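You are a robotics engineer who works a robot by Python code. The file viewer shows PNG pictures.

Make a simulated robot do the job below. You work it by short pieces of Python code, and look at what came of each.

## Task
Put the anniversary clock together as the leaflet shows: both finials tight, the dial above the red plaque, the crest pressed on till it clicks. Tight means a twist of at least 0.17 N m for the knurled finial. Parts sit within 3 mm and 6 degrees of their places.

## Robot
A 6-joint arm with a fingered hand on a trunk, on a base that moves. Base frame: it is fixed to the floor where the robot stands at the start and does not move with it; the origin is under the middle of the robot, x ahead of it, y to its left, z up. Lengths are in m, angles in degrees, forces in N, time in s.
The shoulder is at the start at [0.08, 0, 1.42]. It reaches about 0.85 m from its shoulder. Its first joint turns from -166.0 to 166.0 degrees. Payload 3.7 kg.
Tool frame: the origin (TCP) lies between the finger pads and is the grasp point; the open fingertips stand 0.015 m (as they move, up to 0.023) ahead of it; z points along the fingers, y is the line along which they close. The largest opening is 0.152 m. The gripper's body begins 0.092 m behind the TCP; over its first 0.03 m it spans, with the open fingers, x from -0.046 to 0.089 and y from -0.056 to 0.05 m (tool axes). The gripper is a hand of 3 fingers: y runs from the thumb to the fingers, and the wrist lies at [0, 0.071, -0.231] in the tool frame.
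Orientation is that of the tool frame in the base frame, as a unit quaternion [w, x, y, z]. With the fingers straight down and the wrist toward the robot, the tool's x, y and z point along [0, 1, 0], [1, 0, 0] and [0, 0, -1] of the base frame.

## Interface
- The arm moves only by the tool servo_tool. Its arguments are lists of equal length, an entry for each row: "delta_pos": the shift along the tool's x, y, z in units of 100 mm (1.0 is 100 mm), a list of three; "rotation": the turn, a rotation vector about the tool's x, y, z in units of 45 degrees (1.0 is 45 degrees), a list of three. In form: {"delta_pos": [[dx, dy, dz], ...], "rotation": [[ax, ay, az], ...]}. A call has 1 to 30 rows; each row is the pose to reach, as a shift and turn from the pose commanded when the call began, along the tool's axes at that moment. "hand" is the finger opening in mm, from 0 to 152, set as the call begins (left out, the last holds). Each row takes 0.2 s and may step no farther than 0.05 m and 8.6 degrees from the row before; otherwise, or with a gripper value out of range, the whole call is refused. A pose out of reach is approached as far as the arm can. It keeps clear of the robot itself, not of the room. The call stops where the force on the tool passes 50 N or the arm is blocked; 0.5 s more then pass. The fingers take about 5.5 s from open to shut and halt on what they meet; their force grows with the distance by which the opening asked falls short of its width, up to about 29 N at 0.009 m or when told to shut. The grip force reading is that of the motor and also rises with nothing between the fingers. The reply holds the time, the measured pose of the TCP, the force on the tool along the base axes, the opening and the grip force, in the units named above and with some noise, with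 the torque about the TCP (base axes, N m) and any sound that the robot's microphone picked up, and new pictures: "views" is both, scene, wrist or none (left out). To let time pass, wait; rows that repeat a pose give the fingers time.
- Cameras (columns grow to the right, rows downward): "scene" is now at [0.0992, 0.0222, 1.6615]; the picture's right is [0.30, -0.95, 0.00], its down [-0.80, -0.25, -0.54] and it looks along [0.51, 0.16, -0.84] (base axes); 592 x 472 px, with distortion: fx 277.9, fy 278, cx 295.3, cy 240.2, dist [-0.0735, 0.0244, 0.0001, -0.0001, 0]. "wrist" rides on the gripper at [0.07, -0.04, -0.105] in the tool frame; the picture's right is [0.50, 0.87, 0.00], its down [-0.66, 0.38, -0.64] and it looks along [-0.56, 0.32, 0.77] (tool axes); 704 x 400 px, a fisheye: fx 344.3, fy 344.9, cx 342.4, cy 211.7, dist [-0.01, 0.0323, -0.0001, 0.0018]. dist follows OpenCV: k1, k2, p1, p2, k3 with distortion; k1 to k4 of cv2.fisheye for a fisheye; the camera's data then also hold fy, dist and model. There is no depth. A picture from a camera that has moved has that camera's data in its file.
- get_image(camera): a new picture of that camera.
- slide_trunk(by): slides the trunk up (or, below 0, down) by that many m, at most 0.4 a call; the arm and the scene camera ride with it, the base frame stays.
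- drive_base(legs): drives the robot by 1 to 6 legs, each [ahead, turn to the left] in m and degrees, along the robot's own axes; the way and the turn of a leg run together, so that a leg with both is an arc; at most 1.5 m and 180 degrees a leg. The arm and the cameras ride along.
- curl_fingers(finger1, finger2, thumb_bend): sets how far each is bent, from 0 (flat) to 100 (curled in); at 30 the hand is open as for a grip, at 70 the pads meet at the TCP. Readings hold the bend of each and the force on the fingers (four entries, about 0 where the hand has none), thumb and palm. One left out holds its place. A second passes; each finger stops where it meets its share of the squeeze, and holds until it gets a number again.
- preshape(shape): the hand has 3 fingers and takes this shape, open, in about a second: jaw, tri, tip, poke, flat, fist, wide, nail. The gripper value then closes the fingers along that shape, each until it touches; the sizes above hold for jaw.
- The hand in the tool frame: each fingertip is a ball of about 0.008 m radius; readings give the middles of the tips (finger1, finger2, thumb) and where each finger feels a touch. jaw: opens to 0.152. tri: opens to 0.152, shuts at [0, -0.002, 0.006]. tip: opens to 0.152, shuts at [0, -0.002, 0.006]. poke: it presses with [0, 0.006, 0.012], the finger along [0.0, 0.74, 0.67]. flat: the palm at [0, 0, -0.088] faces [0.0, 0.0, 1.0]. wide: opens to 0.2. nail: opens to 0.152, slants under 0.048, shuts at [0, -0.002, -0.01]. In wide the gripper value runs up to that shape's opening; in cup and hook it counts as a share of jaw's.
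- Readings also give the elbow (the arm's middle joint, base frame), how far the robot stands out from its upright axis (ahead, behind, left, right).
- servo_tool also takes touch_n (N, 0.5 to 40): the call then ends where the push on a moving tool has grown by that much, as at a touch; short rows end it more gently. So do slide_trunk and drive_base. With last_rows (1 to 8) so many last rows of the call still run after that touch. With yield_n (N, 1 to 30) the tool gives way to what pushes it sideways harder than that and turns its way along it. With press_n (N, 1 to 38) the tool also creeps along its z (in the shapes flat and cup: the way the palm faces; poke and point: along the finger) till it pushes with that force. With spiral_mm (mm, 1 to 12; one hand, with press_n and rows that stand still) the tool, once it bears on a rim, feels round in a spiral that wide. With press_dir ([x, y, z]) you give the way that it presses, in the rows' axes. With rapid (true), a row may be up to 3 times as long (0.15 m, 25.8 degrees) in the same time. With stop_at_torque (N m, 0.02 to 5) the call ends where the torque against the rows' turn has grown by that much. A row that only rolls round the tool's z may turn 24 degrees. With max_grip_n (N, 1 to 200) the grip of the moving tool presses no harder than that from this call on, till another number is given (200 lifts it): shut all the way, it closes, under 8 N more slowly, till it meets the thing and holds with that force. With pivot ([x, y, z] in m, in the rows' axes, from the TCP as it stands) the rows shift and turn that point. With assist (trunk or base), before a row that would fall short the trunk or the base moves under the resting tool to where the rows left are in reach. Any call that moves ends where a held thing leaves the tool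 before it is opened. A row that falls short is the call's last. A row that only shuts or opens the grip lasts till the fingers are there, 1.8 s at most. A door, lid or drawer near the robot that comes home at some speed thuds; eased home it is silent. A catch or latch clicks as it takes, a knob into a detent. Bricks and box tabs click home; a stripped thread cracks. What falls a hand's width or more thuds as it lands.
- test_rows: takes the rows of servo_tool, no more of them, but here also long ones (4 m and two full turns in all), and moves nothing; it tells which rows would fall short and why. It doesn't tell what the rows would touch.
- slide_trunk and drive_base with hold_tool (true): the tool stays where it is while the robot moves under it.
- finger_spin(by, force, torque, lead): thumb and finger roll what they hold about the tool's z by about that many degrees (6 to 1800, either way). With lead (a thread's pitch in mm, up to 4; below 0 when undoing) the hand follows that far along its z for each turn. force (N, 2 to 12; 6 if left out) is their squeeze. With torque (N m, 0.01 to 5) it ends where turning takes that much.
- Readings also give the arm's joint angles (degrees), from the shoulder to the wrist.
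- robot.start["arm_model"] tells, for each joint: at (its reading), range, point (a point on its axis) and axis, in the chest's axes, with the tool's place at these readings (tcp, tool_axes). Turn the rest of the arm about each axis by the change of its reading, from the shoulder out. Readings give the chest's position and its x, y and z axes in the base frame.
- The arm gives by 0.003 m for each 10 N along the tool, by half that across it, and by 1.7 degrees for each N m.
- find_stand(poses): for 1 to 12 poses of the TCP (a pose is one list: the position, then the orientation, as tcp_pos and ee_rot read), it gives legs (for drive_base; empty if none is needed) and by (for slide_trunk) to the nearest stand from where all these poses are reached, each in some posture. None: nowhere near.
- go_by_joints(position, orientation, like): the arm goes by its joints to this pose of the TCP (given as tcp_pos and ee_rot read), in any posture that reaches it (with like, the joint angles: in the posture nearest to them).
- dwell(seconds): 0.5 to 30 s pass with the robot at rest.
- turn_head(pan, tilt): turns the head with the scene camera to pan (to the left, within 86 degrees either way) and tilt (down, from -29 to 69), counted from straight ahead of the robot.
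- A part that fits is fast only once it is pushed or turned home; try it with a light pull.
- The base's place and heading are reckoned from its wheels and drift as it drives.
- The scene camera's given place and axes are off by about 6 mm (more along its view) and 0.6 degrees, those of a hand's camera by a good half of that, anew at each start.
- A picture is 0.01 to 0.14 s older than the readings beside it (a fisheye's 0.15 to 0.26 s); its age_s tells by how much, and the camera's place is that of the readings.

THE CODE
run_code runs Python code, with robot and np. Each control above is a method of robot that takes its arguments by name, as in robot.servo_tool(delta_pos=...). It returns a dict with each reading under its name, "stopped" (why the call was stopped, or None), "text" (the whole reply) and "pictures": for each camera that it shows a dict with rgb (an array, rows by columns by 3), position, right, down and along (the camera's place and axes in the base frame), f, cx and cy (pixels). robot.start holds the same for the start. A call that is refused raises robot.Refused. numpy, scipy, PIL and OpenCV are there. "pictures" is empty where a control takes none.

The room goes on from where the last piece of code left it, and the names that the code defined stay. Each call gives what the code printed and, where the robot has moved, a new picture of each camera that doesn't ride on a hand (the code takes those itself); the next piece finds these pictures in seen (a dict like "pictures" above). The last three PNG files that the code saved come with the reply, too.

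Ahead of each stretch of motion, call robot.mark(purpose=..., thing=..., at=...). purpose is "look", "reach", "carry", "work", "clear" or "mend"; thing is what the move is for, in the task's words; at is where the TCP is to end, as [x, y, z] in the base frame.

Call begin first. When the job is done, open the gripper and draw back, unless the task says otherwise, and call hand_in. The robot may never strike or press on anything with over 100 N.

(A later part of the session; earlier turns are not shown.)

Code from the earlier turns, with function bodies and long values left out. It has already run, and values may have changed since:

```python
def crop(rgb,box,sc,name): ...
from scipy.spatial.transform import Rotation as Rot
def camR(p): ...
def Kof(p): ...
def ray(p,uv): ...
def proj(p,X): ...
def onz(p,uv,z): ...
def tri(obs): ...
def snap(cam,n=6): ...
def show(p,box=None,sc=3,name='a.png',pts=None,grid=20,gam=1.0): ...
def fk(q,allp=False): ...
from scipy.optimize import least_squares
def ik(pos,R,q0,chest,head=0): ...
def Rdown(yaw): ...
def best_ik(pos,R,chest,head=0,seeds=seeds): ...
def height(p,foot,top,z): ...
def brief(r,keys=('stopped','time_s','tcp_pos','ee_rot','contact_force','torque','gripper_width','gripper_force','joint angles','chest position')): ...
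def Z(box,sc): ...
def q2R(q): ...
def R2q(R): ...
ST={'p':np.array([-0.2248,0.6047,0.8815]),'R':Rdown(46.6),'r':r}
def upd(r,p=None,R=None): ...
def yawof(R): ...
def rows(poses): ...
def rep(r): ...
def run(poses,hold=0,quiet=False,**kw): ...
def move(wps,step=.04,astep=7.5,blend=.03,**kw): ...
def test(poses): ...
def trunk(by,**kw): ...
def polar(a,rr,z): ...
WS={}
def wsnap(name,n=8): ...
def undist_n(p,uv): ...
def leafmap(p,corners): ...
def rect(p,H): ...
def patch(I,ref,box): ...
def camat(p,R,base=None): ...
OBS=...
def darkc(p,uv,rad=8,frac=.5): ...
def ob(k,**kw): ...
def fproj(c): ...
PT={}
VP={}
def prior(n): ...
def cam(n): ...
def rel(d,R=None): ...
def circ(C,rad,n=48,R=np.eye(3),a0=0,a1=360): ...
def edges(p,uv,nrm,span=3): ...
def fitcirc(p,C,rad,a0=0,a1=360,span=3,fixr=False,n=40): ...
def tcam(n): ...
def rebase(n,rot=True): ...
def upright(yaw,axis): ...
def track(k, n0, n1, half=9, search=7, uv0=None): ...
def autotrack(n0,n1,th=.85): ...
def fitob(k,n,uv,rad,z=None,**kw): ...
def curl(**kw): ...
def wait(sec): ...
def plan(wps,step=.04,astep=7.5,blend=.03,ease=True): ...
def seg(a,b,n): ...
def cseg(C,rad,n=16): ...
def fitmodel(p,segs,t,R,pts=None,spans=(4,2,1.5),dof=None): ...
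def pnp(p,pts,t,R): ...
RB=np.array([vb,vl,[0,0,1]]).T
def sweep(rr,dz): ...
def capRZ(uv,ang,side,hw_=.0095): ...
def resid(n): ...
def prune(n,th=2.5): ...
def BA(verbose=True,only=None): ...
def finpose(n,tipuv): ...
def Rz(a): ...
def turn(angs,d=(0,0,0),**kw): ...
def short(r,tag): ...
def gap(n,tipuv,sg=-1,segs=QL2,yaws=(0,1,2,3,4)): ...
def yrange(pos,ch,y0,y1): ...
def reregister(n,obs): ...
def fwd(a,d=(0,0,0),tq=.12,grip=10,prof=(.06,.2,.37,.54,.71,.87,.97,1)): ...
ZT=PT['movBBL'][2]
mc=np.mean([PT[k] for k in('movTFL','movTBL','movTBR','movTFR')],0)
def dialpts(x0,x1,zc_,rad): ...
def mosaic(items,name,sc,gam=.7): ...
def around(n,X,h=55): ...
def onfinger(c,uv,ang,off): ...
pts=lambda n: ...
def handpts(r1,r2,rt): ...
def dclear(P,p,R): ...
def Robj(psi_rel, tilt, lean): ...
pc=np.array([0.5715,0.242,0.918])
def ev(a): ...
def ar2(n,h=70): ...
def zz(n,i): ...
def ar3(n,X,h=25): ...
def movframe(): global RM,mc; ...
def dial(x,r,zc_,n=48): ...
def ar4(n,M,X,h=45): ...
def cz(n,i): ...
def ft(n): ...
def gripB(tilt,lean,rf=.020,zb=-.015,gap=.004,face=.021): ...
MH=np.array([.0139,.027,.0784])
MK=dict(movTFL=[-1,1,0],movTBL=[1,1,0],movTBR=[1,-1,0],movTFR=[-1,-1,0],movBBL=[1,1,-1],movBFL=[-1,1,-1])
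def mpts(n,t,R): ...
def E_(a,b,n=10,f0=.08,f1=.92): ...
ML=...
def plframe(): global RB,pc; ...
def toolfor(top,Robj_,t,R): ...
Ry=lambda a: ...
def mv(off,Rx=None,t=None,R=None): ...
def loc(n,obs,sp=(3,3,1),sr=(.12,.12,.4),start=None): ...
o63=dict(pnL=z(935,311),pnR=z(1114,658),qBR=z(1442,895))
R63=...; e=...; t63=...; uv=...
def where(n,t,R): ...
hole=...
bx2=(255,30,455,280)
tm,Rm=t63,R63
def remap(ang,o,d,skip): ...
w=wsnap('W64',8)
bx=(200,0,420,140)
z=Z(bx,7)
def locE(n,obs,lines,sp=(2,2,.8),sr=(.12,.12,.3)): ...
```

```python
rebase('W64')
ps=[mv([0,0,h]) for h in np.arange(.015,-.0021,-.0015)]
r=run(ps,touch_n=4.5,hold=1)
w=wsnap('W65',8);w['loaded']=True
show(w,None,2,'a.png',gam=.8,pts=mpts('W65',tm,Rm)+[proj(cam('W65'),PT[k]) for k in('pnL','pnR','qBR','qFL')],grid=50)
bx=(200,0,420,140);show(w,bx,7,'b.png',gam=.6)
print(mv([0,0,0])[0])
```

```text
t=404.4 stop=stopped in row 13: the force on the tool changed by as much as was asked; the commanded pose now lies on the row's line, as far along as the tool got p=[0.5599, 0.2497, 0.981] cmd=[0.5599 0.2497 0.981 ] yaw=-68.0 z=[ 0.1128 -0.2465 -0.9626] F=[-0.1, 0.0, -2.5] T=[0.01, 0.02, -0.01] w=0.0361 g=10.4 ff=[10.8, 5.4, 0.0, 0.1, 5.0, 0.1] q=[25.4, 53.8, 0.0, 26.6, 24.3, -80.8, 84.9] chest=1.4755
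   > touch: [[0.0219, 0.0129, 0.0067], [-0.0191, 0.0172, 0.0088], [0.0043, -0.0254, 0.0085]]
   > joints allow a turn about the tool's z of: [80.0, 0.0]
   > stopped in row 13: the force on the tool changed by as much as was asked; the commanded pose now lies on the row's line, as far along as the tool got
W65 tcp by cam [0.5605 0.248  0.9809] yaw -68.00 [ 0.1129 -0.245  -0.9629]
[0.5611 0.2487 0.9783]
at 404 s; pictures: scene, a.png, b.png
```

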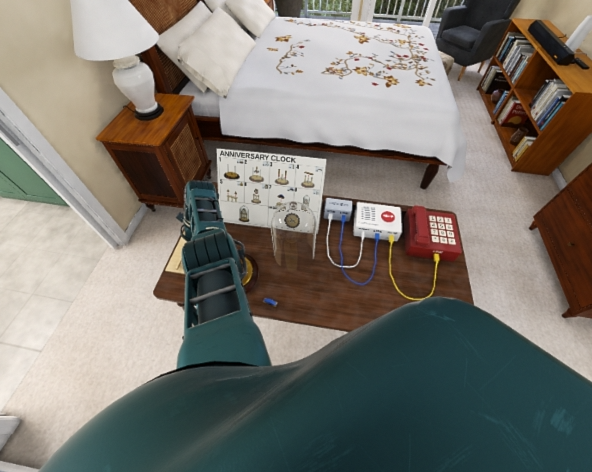

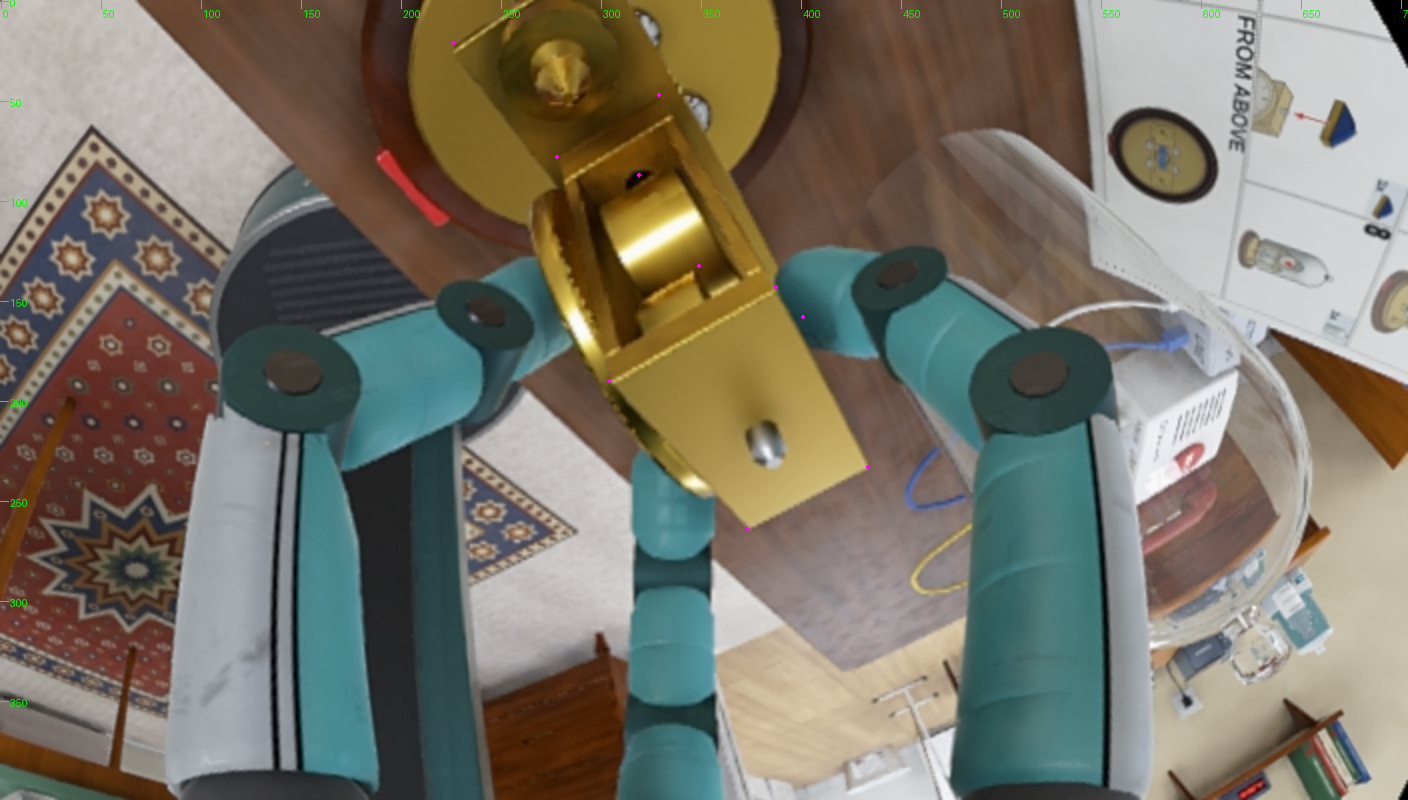

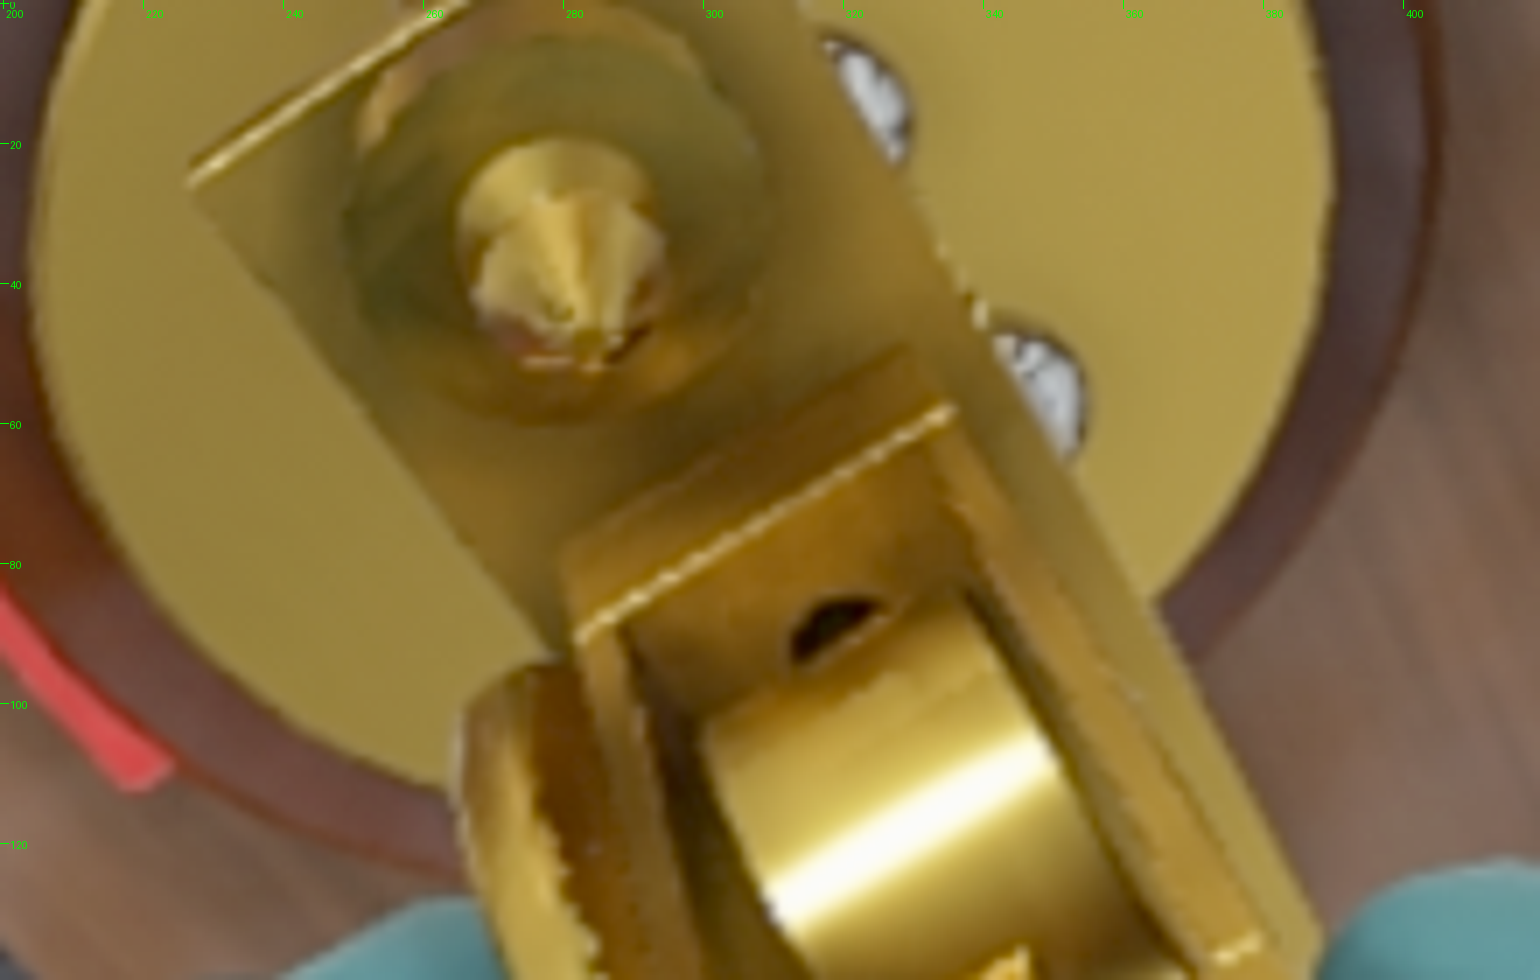

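```python
r=run([rel([0,0,-.001]),rel([0,0,-.002])],hold=2)
w=wsnap('W66',4);w['loaded']=True
if r['contact_force'][2]>-.5:
    robot.mark(purpose='clear',thing='movement',at=(ST['p']+[0,0,.047]).round(4).tolist())
    r=run([rel([0,0,0])],hand=68)
    r=move([rel([0,0,.047])],step=.015,hold=1)
    w=wsnap('W67',8);w['loaded']=True
    show(w,None,2,'a.png',gam=.8,grid=50,pts=[proj(cam('W67'),pc+[0,0,MH[2]]+RB@(MH*MK[k])) for k in MK])
```

```text
t=405.3 stop=None p=[0.5603, 0.2499, 0.9807] cmd=[0.5599 0.2497 0.979 ] yaw=-68.0 z=[ 0.1128 -0.2465 -0.9626] F=[-0.5, -1.2, 1.9] T=[-0.01, 0.0, 0.01] w=0.0359 g=10.9 ff=[10.7, 5.6, 0.0, 0.1, 5.5, 0.1] q=[25.4, 54.9, 0.0, 24.1, 24.4, -79.5, 84.3] chest=1.4752
   > mean force: [-0.63, -0.85, 1.36]
   > touch: [[0.0224, 0.0134, 0.0063], [-0.019, 0.0173, 0.0089], [0.0049, -0.0247, 0.0075]]
   > joints allow a turn about the tool's z of: [80.0, 0.0]
W66 tcp by cam [0.561  0.248  0.9806] yaw -68.01 [ 0.1142 -0.2452 -0.9627]
t=406.9 stop=None p=[0.5604, 0.2502, 0.9786] cmd=[0.5599 0.2497 0.979 ] yaw=-68.0 z=[ 0.1128 -0.2465 -0.9626] F=[0.5, 0.7, 0.2] T=[-0.01, -0.01, 0.03] w=0.0681 g=0.1 ff=[0.0, 0.0, 0.1, 0.0, 0.0, 0.0] q=[25.4, 54.9, 0.0, 23.6, 24.5, -79.1, 84.1] chest=1.4752
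   > mean force: [-0.83, 0.15, 0.67]
   > joints allow a turn about the tool's z of: [80.0, 0.0]
t=409.1 stop=None p=[0.5612, 0.2508, 1.0251] cmd=[0.5599 0.2497 1.026 ] yaw=-68.0 z=[ 0.1128 -0.2465 -0.9626] F=[0.0, 0.4, 0.6] T=[-0.04, -0.04, 0.01] w=0.0682 g=0.1 ff=[0.1, 0.0, 0.0, 0.1, 0.0, 0.2] q=[25.4, 50.4, 0.0, 43.4, 24.0, -93.1, 90.4] chest=1.4752
   > joints allow a turn about the tool's z of: [80.0, -10.0]
W67 tcp by cam [0.5608 0.2489 1.0247] yaw -67.91 [ 0.1133 -0.2464 -0.9625]
at 409 s; pictures: scene, a.png
```

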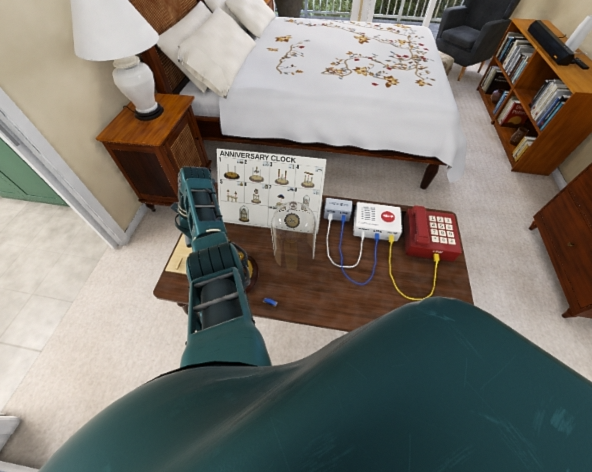

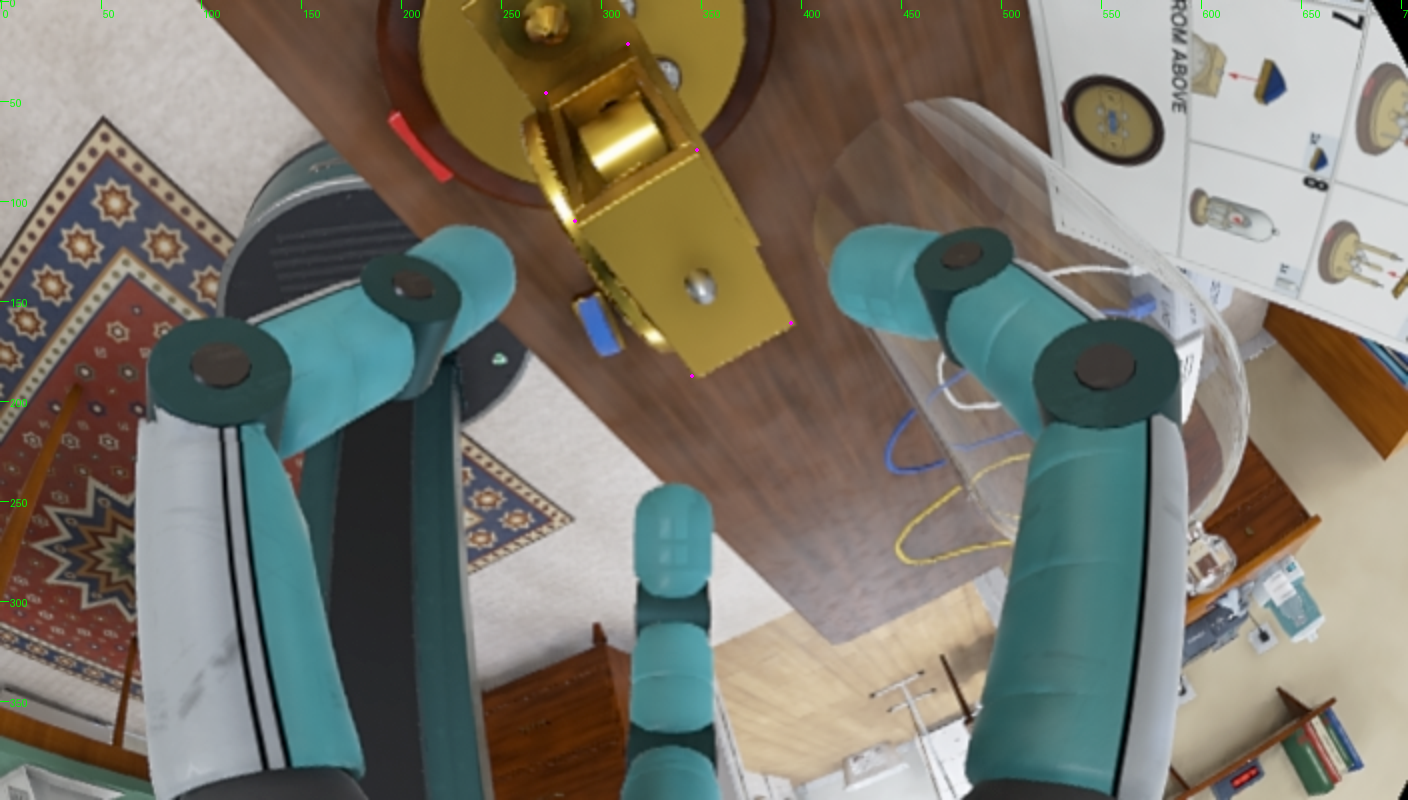

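```python
z9=Z((140,0,220,80),9);f=lambda x,y:z9(x-810,y)
ob('crAF',W59=f(974,193));ob('crAB',W59=f(1177,146));ob('crBR1',W59=f(1324,443));ob('crFR1',W59=f(1046,497))
def crm(d):
    hw_,hl_,hb,gw,gh=d
    return dict(crAB=[gw,0,gh],crAF=[-gw,0,gh],crBL0=[hw_,hl_,0],crBR0=[hw_,-hl_,0],crBL1=[hw_,hl_,hb],crBR1=[hw_,-hl_,hb],crFL1=[-hw_,hl_,hb],crFR1=[-hw_,-hl_,hb])
vs=sorted({n for k in crm([0]*5) for n in OBS[k]})
def fc(x):
    M=crm(x[:5]*1e-3);R=Rz(x[7]);res=[]
    for k in M:
        for n,uv in OBS[k].items():
            j=vs.index(n);res.append(proj(cam(n),np.r_[x[5:7]*1e-3,ZT]+x[8+3*j:11+3*j]*1e-3+R@M[k])-uv)
    return np.r_[np.concatenate(res),(x[8:].reshape(-1,3)/[4,4,1.5]).ravel()]
so=least_squares(fc,np.r_[9,24,8,6,21,459,102,-20,np.zeros(3*len(vs))],loss='soft_l1');print(so.x[:8].round(2),dict(zip(vs,so.x[8:].reshape(-1,3).round(1).tolist())),np.abs(so.fun).max())
CD=so.x[:5]*1e-3;CM=crm(CD);j=vs.index('W60');cc=np.r_[so.x[5:7]*1e-3+so.x[8+3*j:10+3*j]*1e-3,ZT];RC=Rz(so.x[7]);print(cc)
mosaic([ar4(n,[cc+RC@CM[k] for k in CM],cc+[0,0,.01],60) for n in('W60','W62','W15')],'a.png',4.5,gam=.6)
bx=(220,0,420,200);show(WS['W67'],bx,6,'b.png',gam=.7)
```

```text
[  9.07  24.04   7.66   6.09  23.53 460.51 103.72 -20.42] {'W13': [0.1, 0.1, 0.1], 'W15': [0.4, 0.0, -0.2], 'W16': [0.2, 0.1, 0.2], 'W19': [0.2, 0.3, -0.1], 'W59': [-0.9, -0.7, 0.0], 'W60': [-0.6, -0.7, -0.1], 'W7': [0.5, 0.8, -0.2]} 0.8920292985756078
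[0.4599 0.103  0.7815]
at 409 s; pictures: a.png, b.png
```

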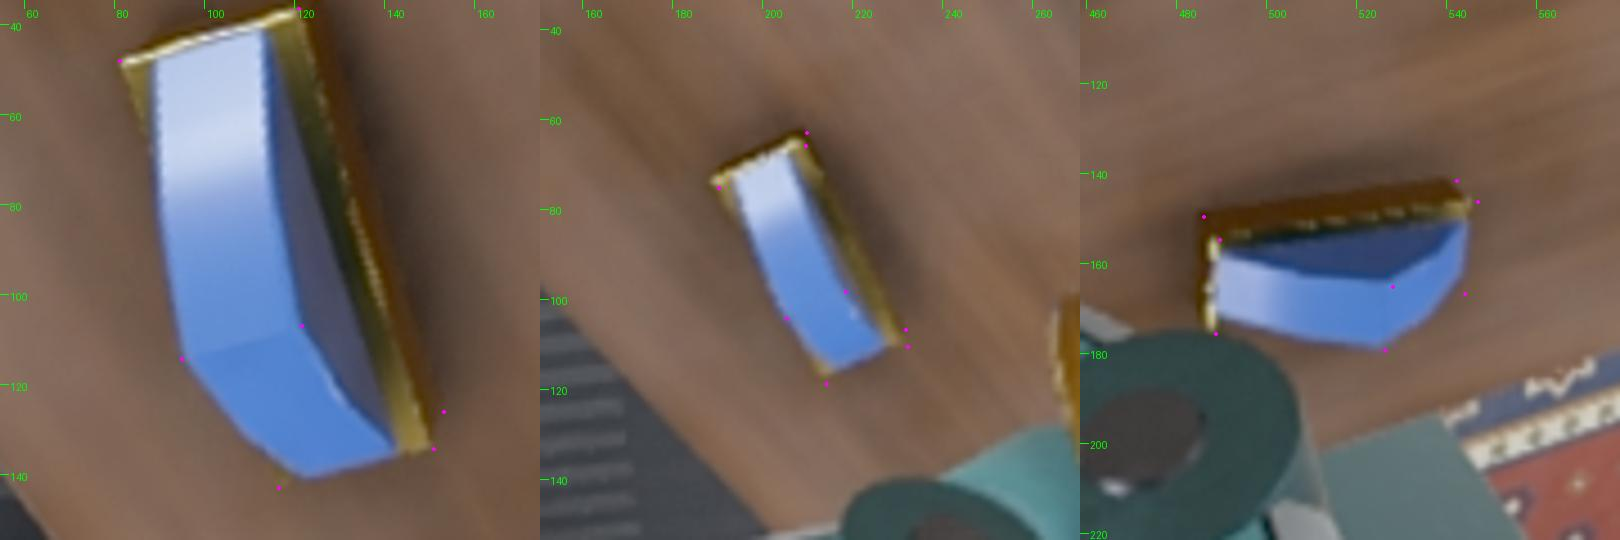

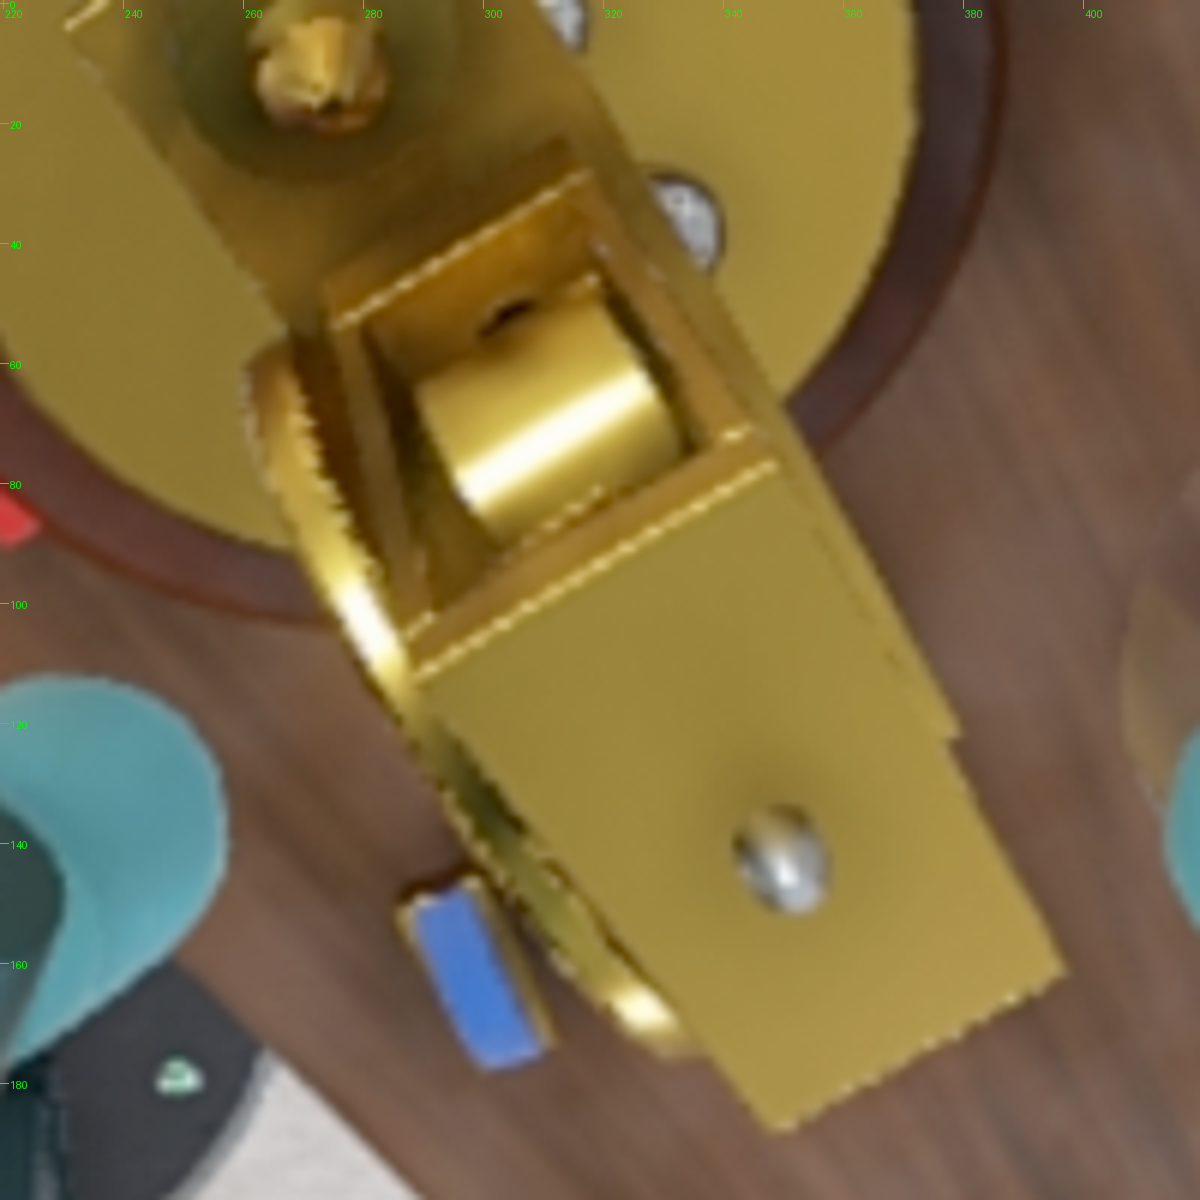

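```python
z=Z(bx,6)
o67=dict(movTFL=z(414,680),movTBL=z(780,459),movTBR=z(1068,972),movTFR=z(777,1136),movBBL=z(565,140),movBFL=z(323,283))
locE('W67',dict(qFL=z(63,32),qBR=z(965,735)),[(PT['qBL'],PT['qBR'],z(*u)) for u in((780,402),(590,75))]+[(PT['qFL'],PT['qFR'],z(283,318))])
mtop,RT=pnp(cam('W67'),[(MH*MK[k],o67[k]) for k in MK],pc+[0,0,MH[2]],RB)
print('seated movement top rel mm',(RB.T@(mtop-pc)*1e3).round(2),Rot.from_matrix(RB.T@RT).as_rotvec(degrees=True))
for k in('TFL','TBL','TBR','TFR'): PT['m'+k]=mtop+RT@(MH*MK['mov'+k])
PT['mtop']=mtop.copy()
b=cz('W15',1);c_=cam('W15')
for uv in((626,225),(742,251),(855,260),(919,222),(958,175)):
    d=ray(c_,b(*uv));d=d[1] if isinstance(d,tuple) else d;o=RC.T@(c_['position']-cc-[.001,.0007,0]);d=RC.T@d;print((o+d*(CD[3]-o[0])/d[0]).round(4))
dc=PT['dome'].copy()
def cclear(P,p,R):
    X=P[:,:3]@R.T+p;zc_=np.minimum(X[:,2],.98)
    return (np.linalg.norm(X-np.c_[np.tile(pc[:2],(len(X),1)),zc_],axis=1)-.04-P[:,3]).min()
RG=RC@Rdown(-120);G=cc+RC@[.0061+.006-.0065,0,.022]
ps=plan([(np.array([.49,.165,1.025]),Rz(-10)@Robj(-90,3,5)),(np.array([.465,.11,.93]),Rdown(-132)),(G+RC@[.004,0,.032],RG)],step=.032,astep=7)
P=handpts(.04,.04,.04)
print(len(ps),[(round(dclear(P,*x)[0],3),round(cclear(P,*x),3)) for x in ps]);test(ps+[(G,RG)])
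```

```text
loc [ 0.34  0.56 -0.61 -0.02 -0.   -0.61] res px [ 0.6 -0.5 -0.2  0.2 -0.2 -0.5  0. ]
pnp res [ 0.2 -0.1 -0.1  0.1  0.2 -0.  -0.5 -0.1  0.2 -0.7 -0.1  0.8]
seated movement top rel mm [ 0.86 -0.11 78.74] [0.0425 0.1766 0.5227]
[0.0061 0.0238 0.008 ]
[0.0061 0.0122 0.0173]
[ 0.0061 -0.0005  0.0227]
[ 0.0061 -0.0122  0.0169]
[ 0.0061 -0.0227  0.0079]
16 [(np.float64(0.143), np.float64(0.002)), (np.float64(0.13), np.float64(0.005)), (np.float64(0.119), np.float64(0.011)), (np.float64(0.11), np.float64(0.021)), (np.float64(0.104), np.float64(0.034)), (np.float64(0.098), np.float64(0.042)), (np.float64(0.09), np.float64(0.042)), (np.float64(0.085), np.float64(0.04)), (np.float64(0.078), np.float64(0.042)), (np.float64(0.06), np.float64(0.05)), (np.float64(0.045), np.float64(0.058)), (np.float64(0.031), np.float64(0.061)), (np.float64(0.023), np.float64(0.064)), (np.float64(0.021), np.float64(0.066)), (np.float64(0.021), np.float64(0.067)), (np.float64(0.02), np.float64(0.067))]
every row is in reach
fingertips at the last pose, as now bent (base frame): [[0.474, 0.059, 0.797], [0.427, 0.116, 0.797], [0.499, 0.128, 0.797]]
at 409 s; pictures: scene
```

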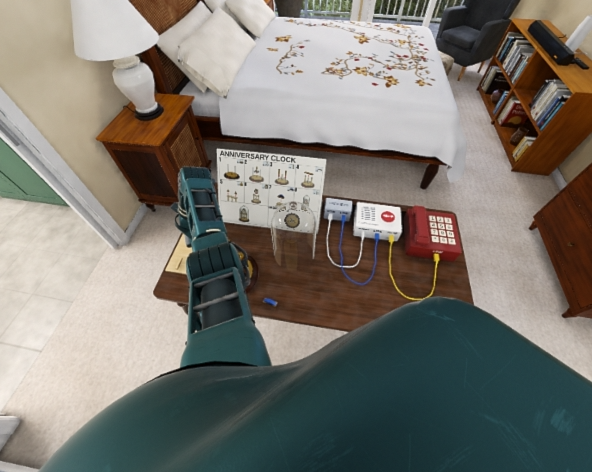

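```python
robot.mark(purpose='reach',thing='crest',at=G.round(4).tolist())
r=run(ps,hand=38,hold=1)
w=wsnap('W68',8);w['loaded']=True
show(w,None,2,'a.png',gam=.8,grid=50,pts=[proj(cam('W68'),cc+RC@CM[k]) for k in CM])
u,v=proj(cam('W68'),cc+[0,0,.01]);bx=[int(u-70),int(v-45),int(u+70),int(v+45)]
show(w,bx,10,'b.png',gam=.55)
```

```text
t=413.4 stop=None p=[0.4694, 0.0996, 0.8359] cmd=[0.4689 0.0997 0.8355] yaw=-140.6 z=[ 0.0044  0.0046 -1.    ] F=[-0.3, -0.5, 0.0] T=[-0.01, 0.0, 0.0] w=0.0384 g=0.2 ff=[0.0, 0.0, 0.0, 0.1, 0.0, 0.0] q=[45.4, 13.8, 0.0, 65.1, 31.5, -49.5, 127.3] chest=1.4752
   > joints allow a turn about the tool's z of: [20.0, -70.0]
W68 tcp by cam [0.4695 0.0969 0.8362] yaw -140.62 [ 0.0022  0.0035 -1.    ]
at 413 s; pictures: scene, a.png, b.png
```

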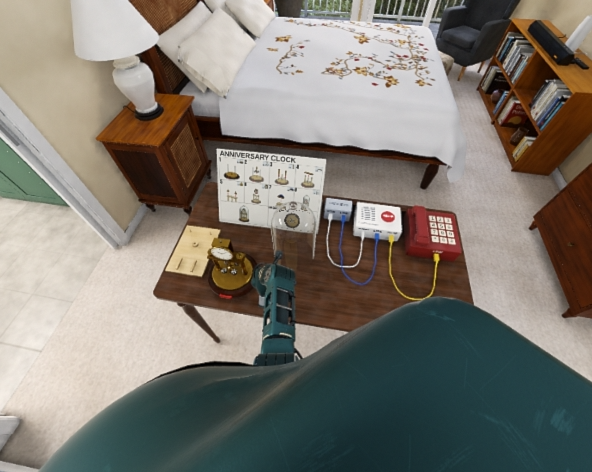

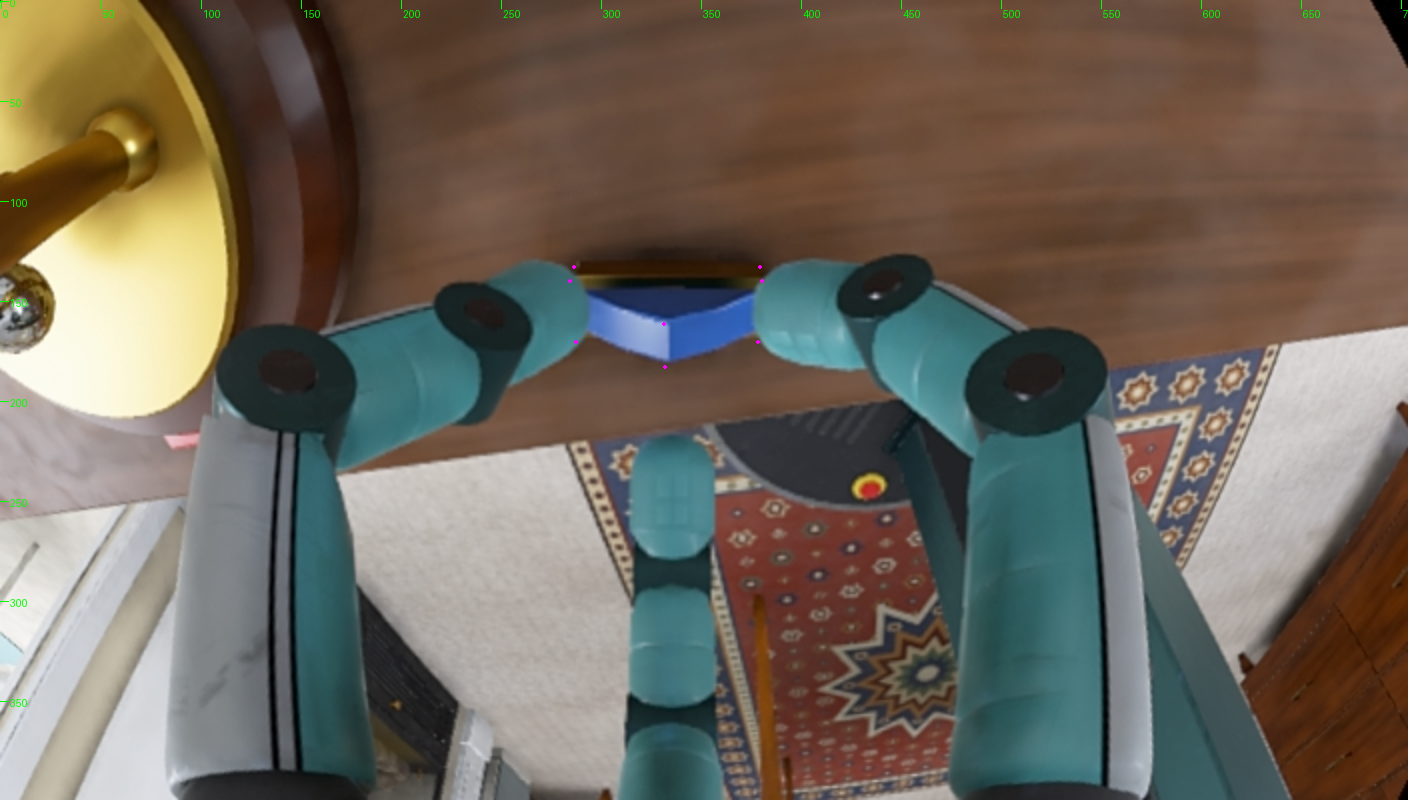

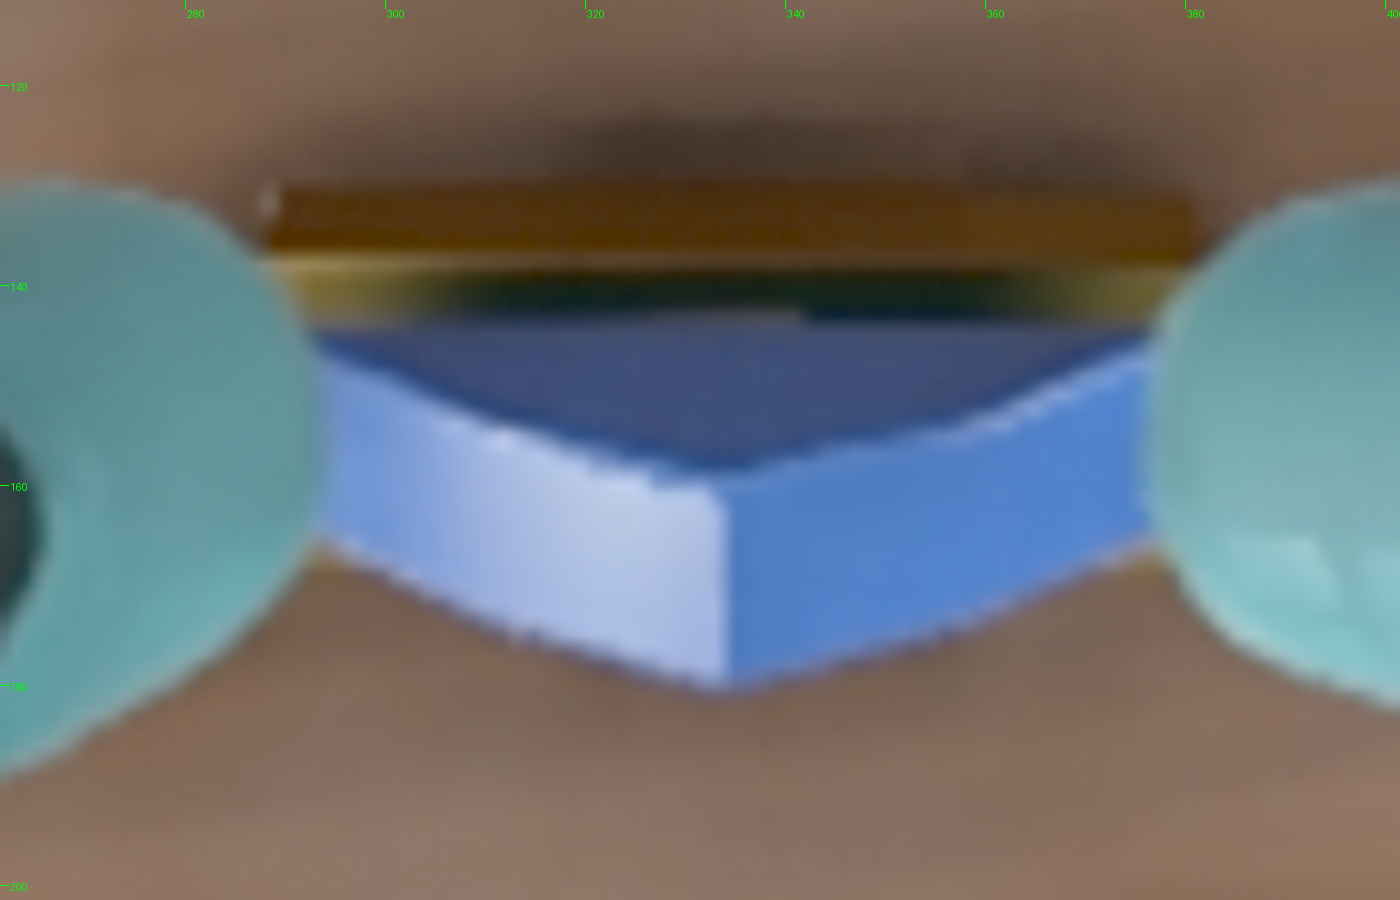

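```python
z=Z(bx,10)
o68=dict(crAB=z(724,476),crAF=z(727,697),crBL0=z(262,183),crBR0=z(1197,192))
def crloc(n,obs):
    c_=cam(n)
    so=least_squares(lambda x:np.r_[np.concatenate([proj(c_,cc+x[:3]*1e-3+Rz(x[3])@RC@CM[k])-uv for k,uv in obs.items()])/.5,x[2]/.6,x[3]/1.],np.zeros(4));print(so.x.round(2),so.fun.round(1))
    return cc+so.x[:3]*1e-3,Rz(so.x[3])@RC
cc,RC=crloc('W68',o68)
rebase('W68');RG=RC@Rdown(-120);G=cc+RC@[.0056,0,.022]
r=move([(G+[0,0,.02],RG),(G,RG)],step=.006,blend=.004,touch_n=3,hold=1)
w=wsnap('W69',8);w['loaded']=True
u,v=proj(cam('W69'),cc+[0,0,.01]);bx=[int(u-80),int(v-55),int(u+80),int(v+60)]
show(w,bx,9,'b.png',gam=.55,pts=[proj(cam('W69'),cc+RC@CM[k]) for k in CM])
```

```text
[ 1.24 -1.53  0.35 -0.32] [-0.6 -0.3 -0.9 -1.2  0.9  1.2  0.8  0.3  0.6 -0.3]
t=415.6 stop=None p=[0.467, 0.1033, 0.8039] cmd=[0.4664 0.0995 0.8038] yaw=-140.6 z=[ 0.0037 -0.0062 -1.    ] F=[0.0, -0.1, -0.4] T=[-0.02, 0.03, -0.02] w=0.0384 g=0.0 ff=[0.0, 0.0, 0.0, 0.0, 0.1, 0.0] q=[44.5, 16.5, 0.0, 53.4, 35.4, -41.4, 121.5] chest=1.4752
   > joints allow a turn about the tool's z of: [20.0, -40.0]
W69 tcp by cam [0.4669 0.1022 0.803 ] yaw -140.61 [ 0.0022 -0.0023 -1.    ]
at 416 s; pictures: scene, b.png
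```

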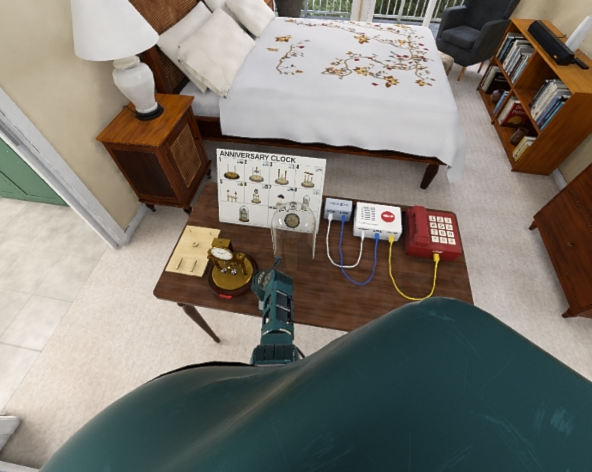

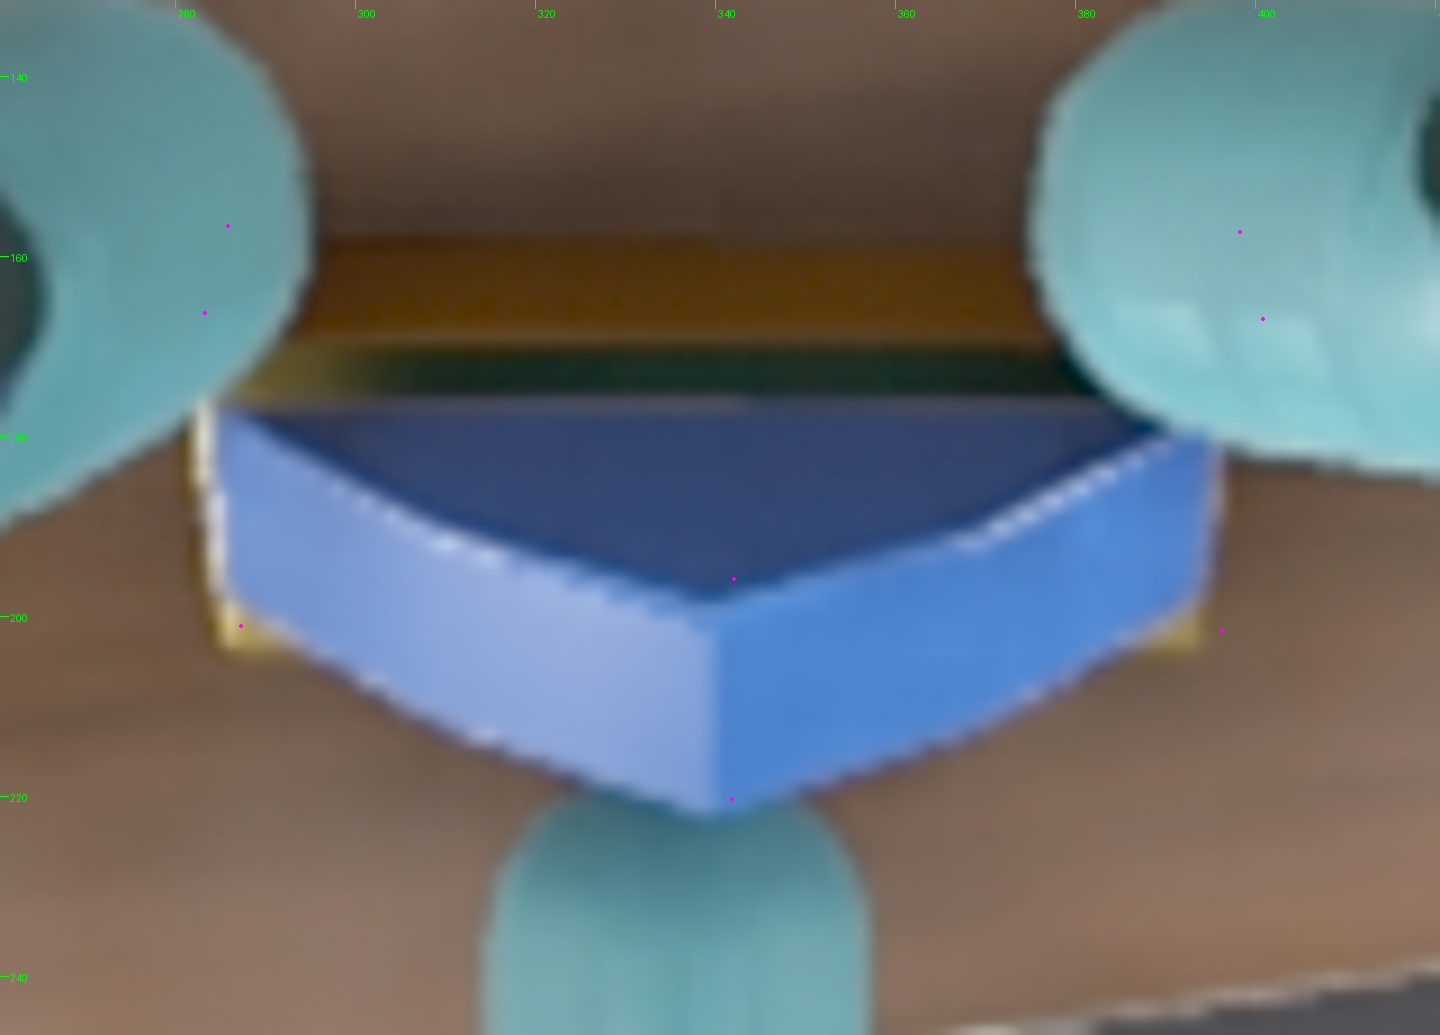

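```python
z=Z(bx,9)
o69=dict(crAB=z(710,606),crAF=z(711,824),crFL1=z(221,655),crFR1=z(1203,654))
cc,RC=crloc('W69',o69);p_,R_=prior('W69');print('tool in crest frame',RC.T@(p_-cc),yawof(R_)-np.degrees(np.arctan2(RC[1,0],RC[0,0])))
tc69,Rc69=R_.T@(cc-p_),R_.T@RC
```

```text
[-0.87  1.39  0.28  0.31] [-0.1  0.4 -0.1  0.3  0.6 -0.7 -0.3 -0.2  0.5  0.3]
tool in crest frame [0.0064 0.0017 0.0209] -120.17763212715285
at 416 s; pictures: none, as the robot has not moved
```

```python
r=curl(finger1=65,finger2=61,thumb_bend=65)
r=curl(finger1=67.5,finger2=67,thumb_bend=67.5)
w=wsnap('W70',8);w['loaded']=True
def cpts(n,t,R): return [proj(tcam(n),t+R@CM[k]) for k in CM]
show(w,bx,9,'b.png',gam=.55,pts=cpts('W70',tc69,Rc69))
for x in r.get('touch',[])+r['fingertips']: print((Rc69.T@(np.array(x)-tc69)).round(4))
```

```text
t=416.5 stop=None p=[0.4669, 0.1032, 0.8038] cmd=[0.4664 0.0995 0.8038] yaw=-140.6 z=[ 0.0037 -0.0062 -1.    ] F=[0.1, -0.2, 1.0] T=[0.05, 0.01, 0.02] w=0.0159 g=0.0 ff=[0.0, 0.0, 0.0, 0.0, 0.0, 0.0] q=[44.6, 16.5, 0.0, 53.4, 35.4, -41.4, 121.5] chest=1.4752
   > mean force: [0.09, -0.01, -0.34]
[[0.0144, 0.009, 0.0058], [-0.0219, 0.013, 0.0064], [0.0001, -0.0183, 0.0061]] [65.0, 61.0, 64.0]
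t=417.8 stop=None p=[0.467, 0.1038, 0.803] cmd=[0.4664 0.0995 0.8038] yaw=-140.6 z=[ 0.0046 -0.0044 -1.    ] F=[-0.5, 0.7, 2.9] T=[0.05, -0.01, -0.01] w=0.011 g=13.1 ff=[6.1, 13.8, 0.0, 0.0, 5.7, 0.0] q=[44.5, 16.4, 0.0, 53.7, 35.3, -41.6, 121.7] chest=1.4752
   > mean force: [-0.36, -0.05, 1.35]
   > touch: [[0.01, 0.0107, 0.016], [-0.0112, 0.0066, 0.0095], [-0.005, -0.0142, 0.0106]]
[[0.013, 0.0083, 0.0071], [-0.0155, 0.0091, 0.0073], [-0.0002, -0.0153, 0.0072]] [66.0, 65.0, 68.0]
W70 tcp by cam [0.4676 0.1016 0.8033] yaw -140.59 [ 0.0047 -0.0044 -1.    ]
[ 0.0097 -0.0126  0.0049]
[-0.0066  0.0016  0.0113]
[0.0093 0.0165 0.0102]
[ 0.0135 -0.012   0.0138]
[-0.0115  0.0016  0.0135]
[0.0139 0.015  0.0137]
at 418 s; pictures: scene, b.png
```

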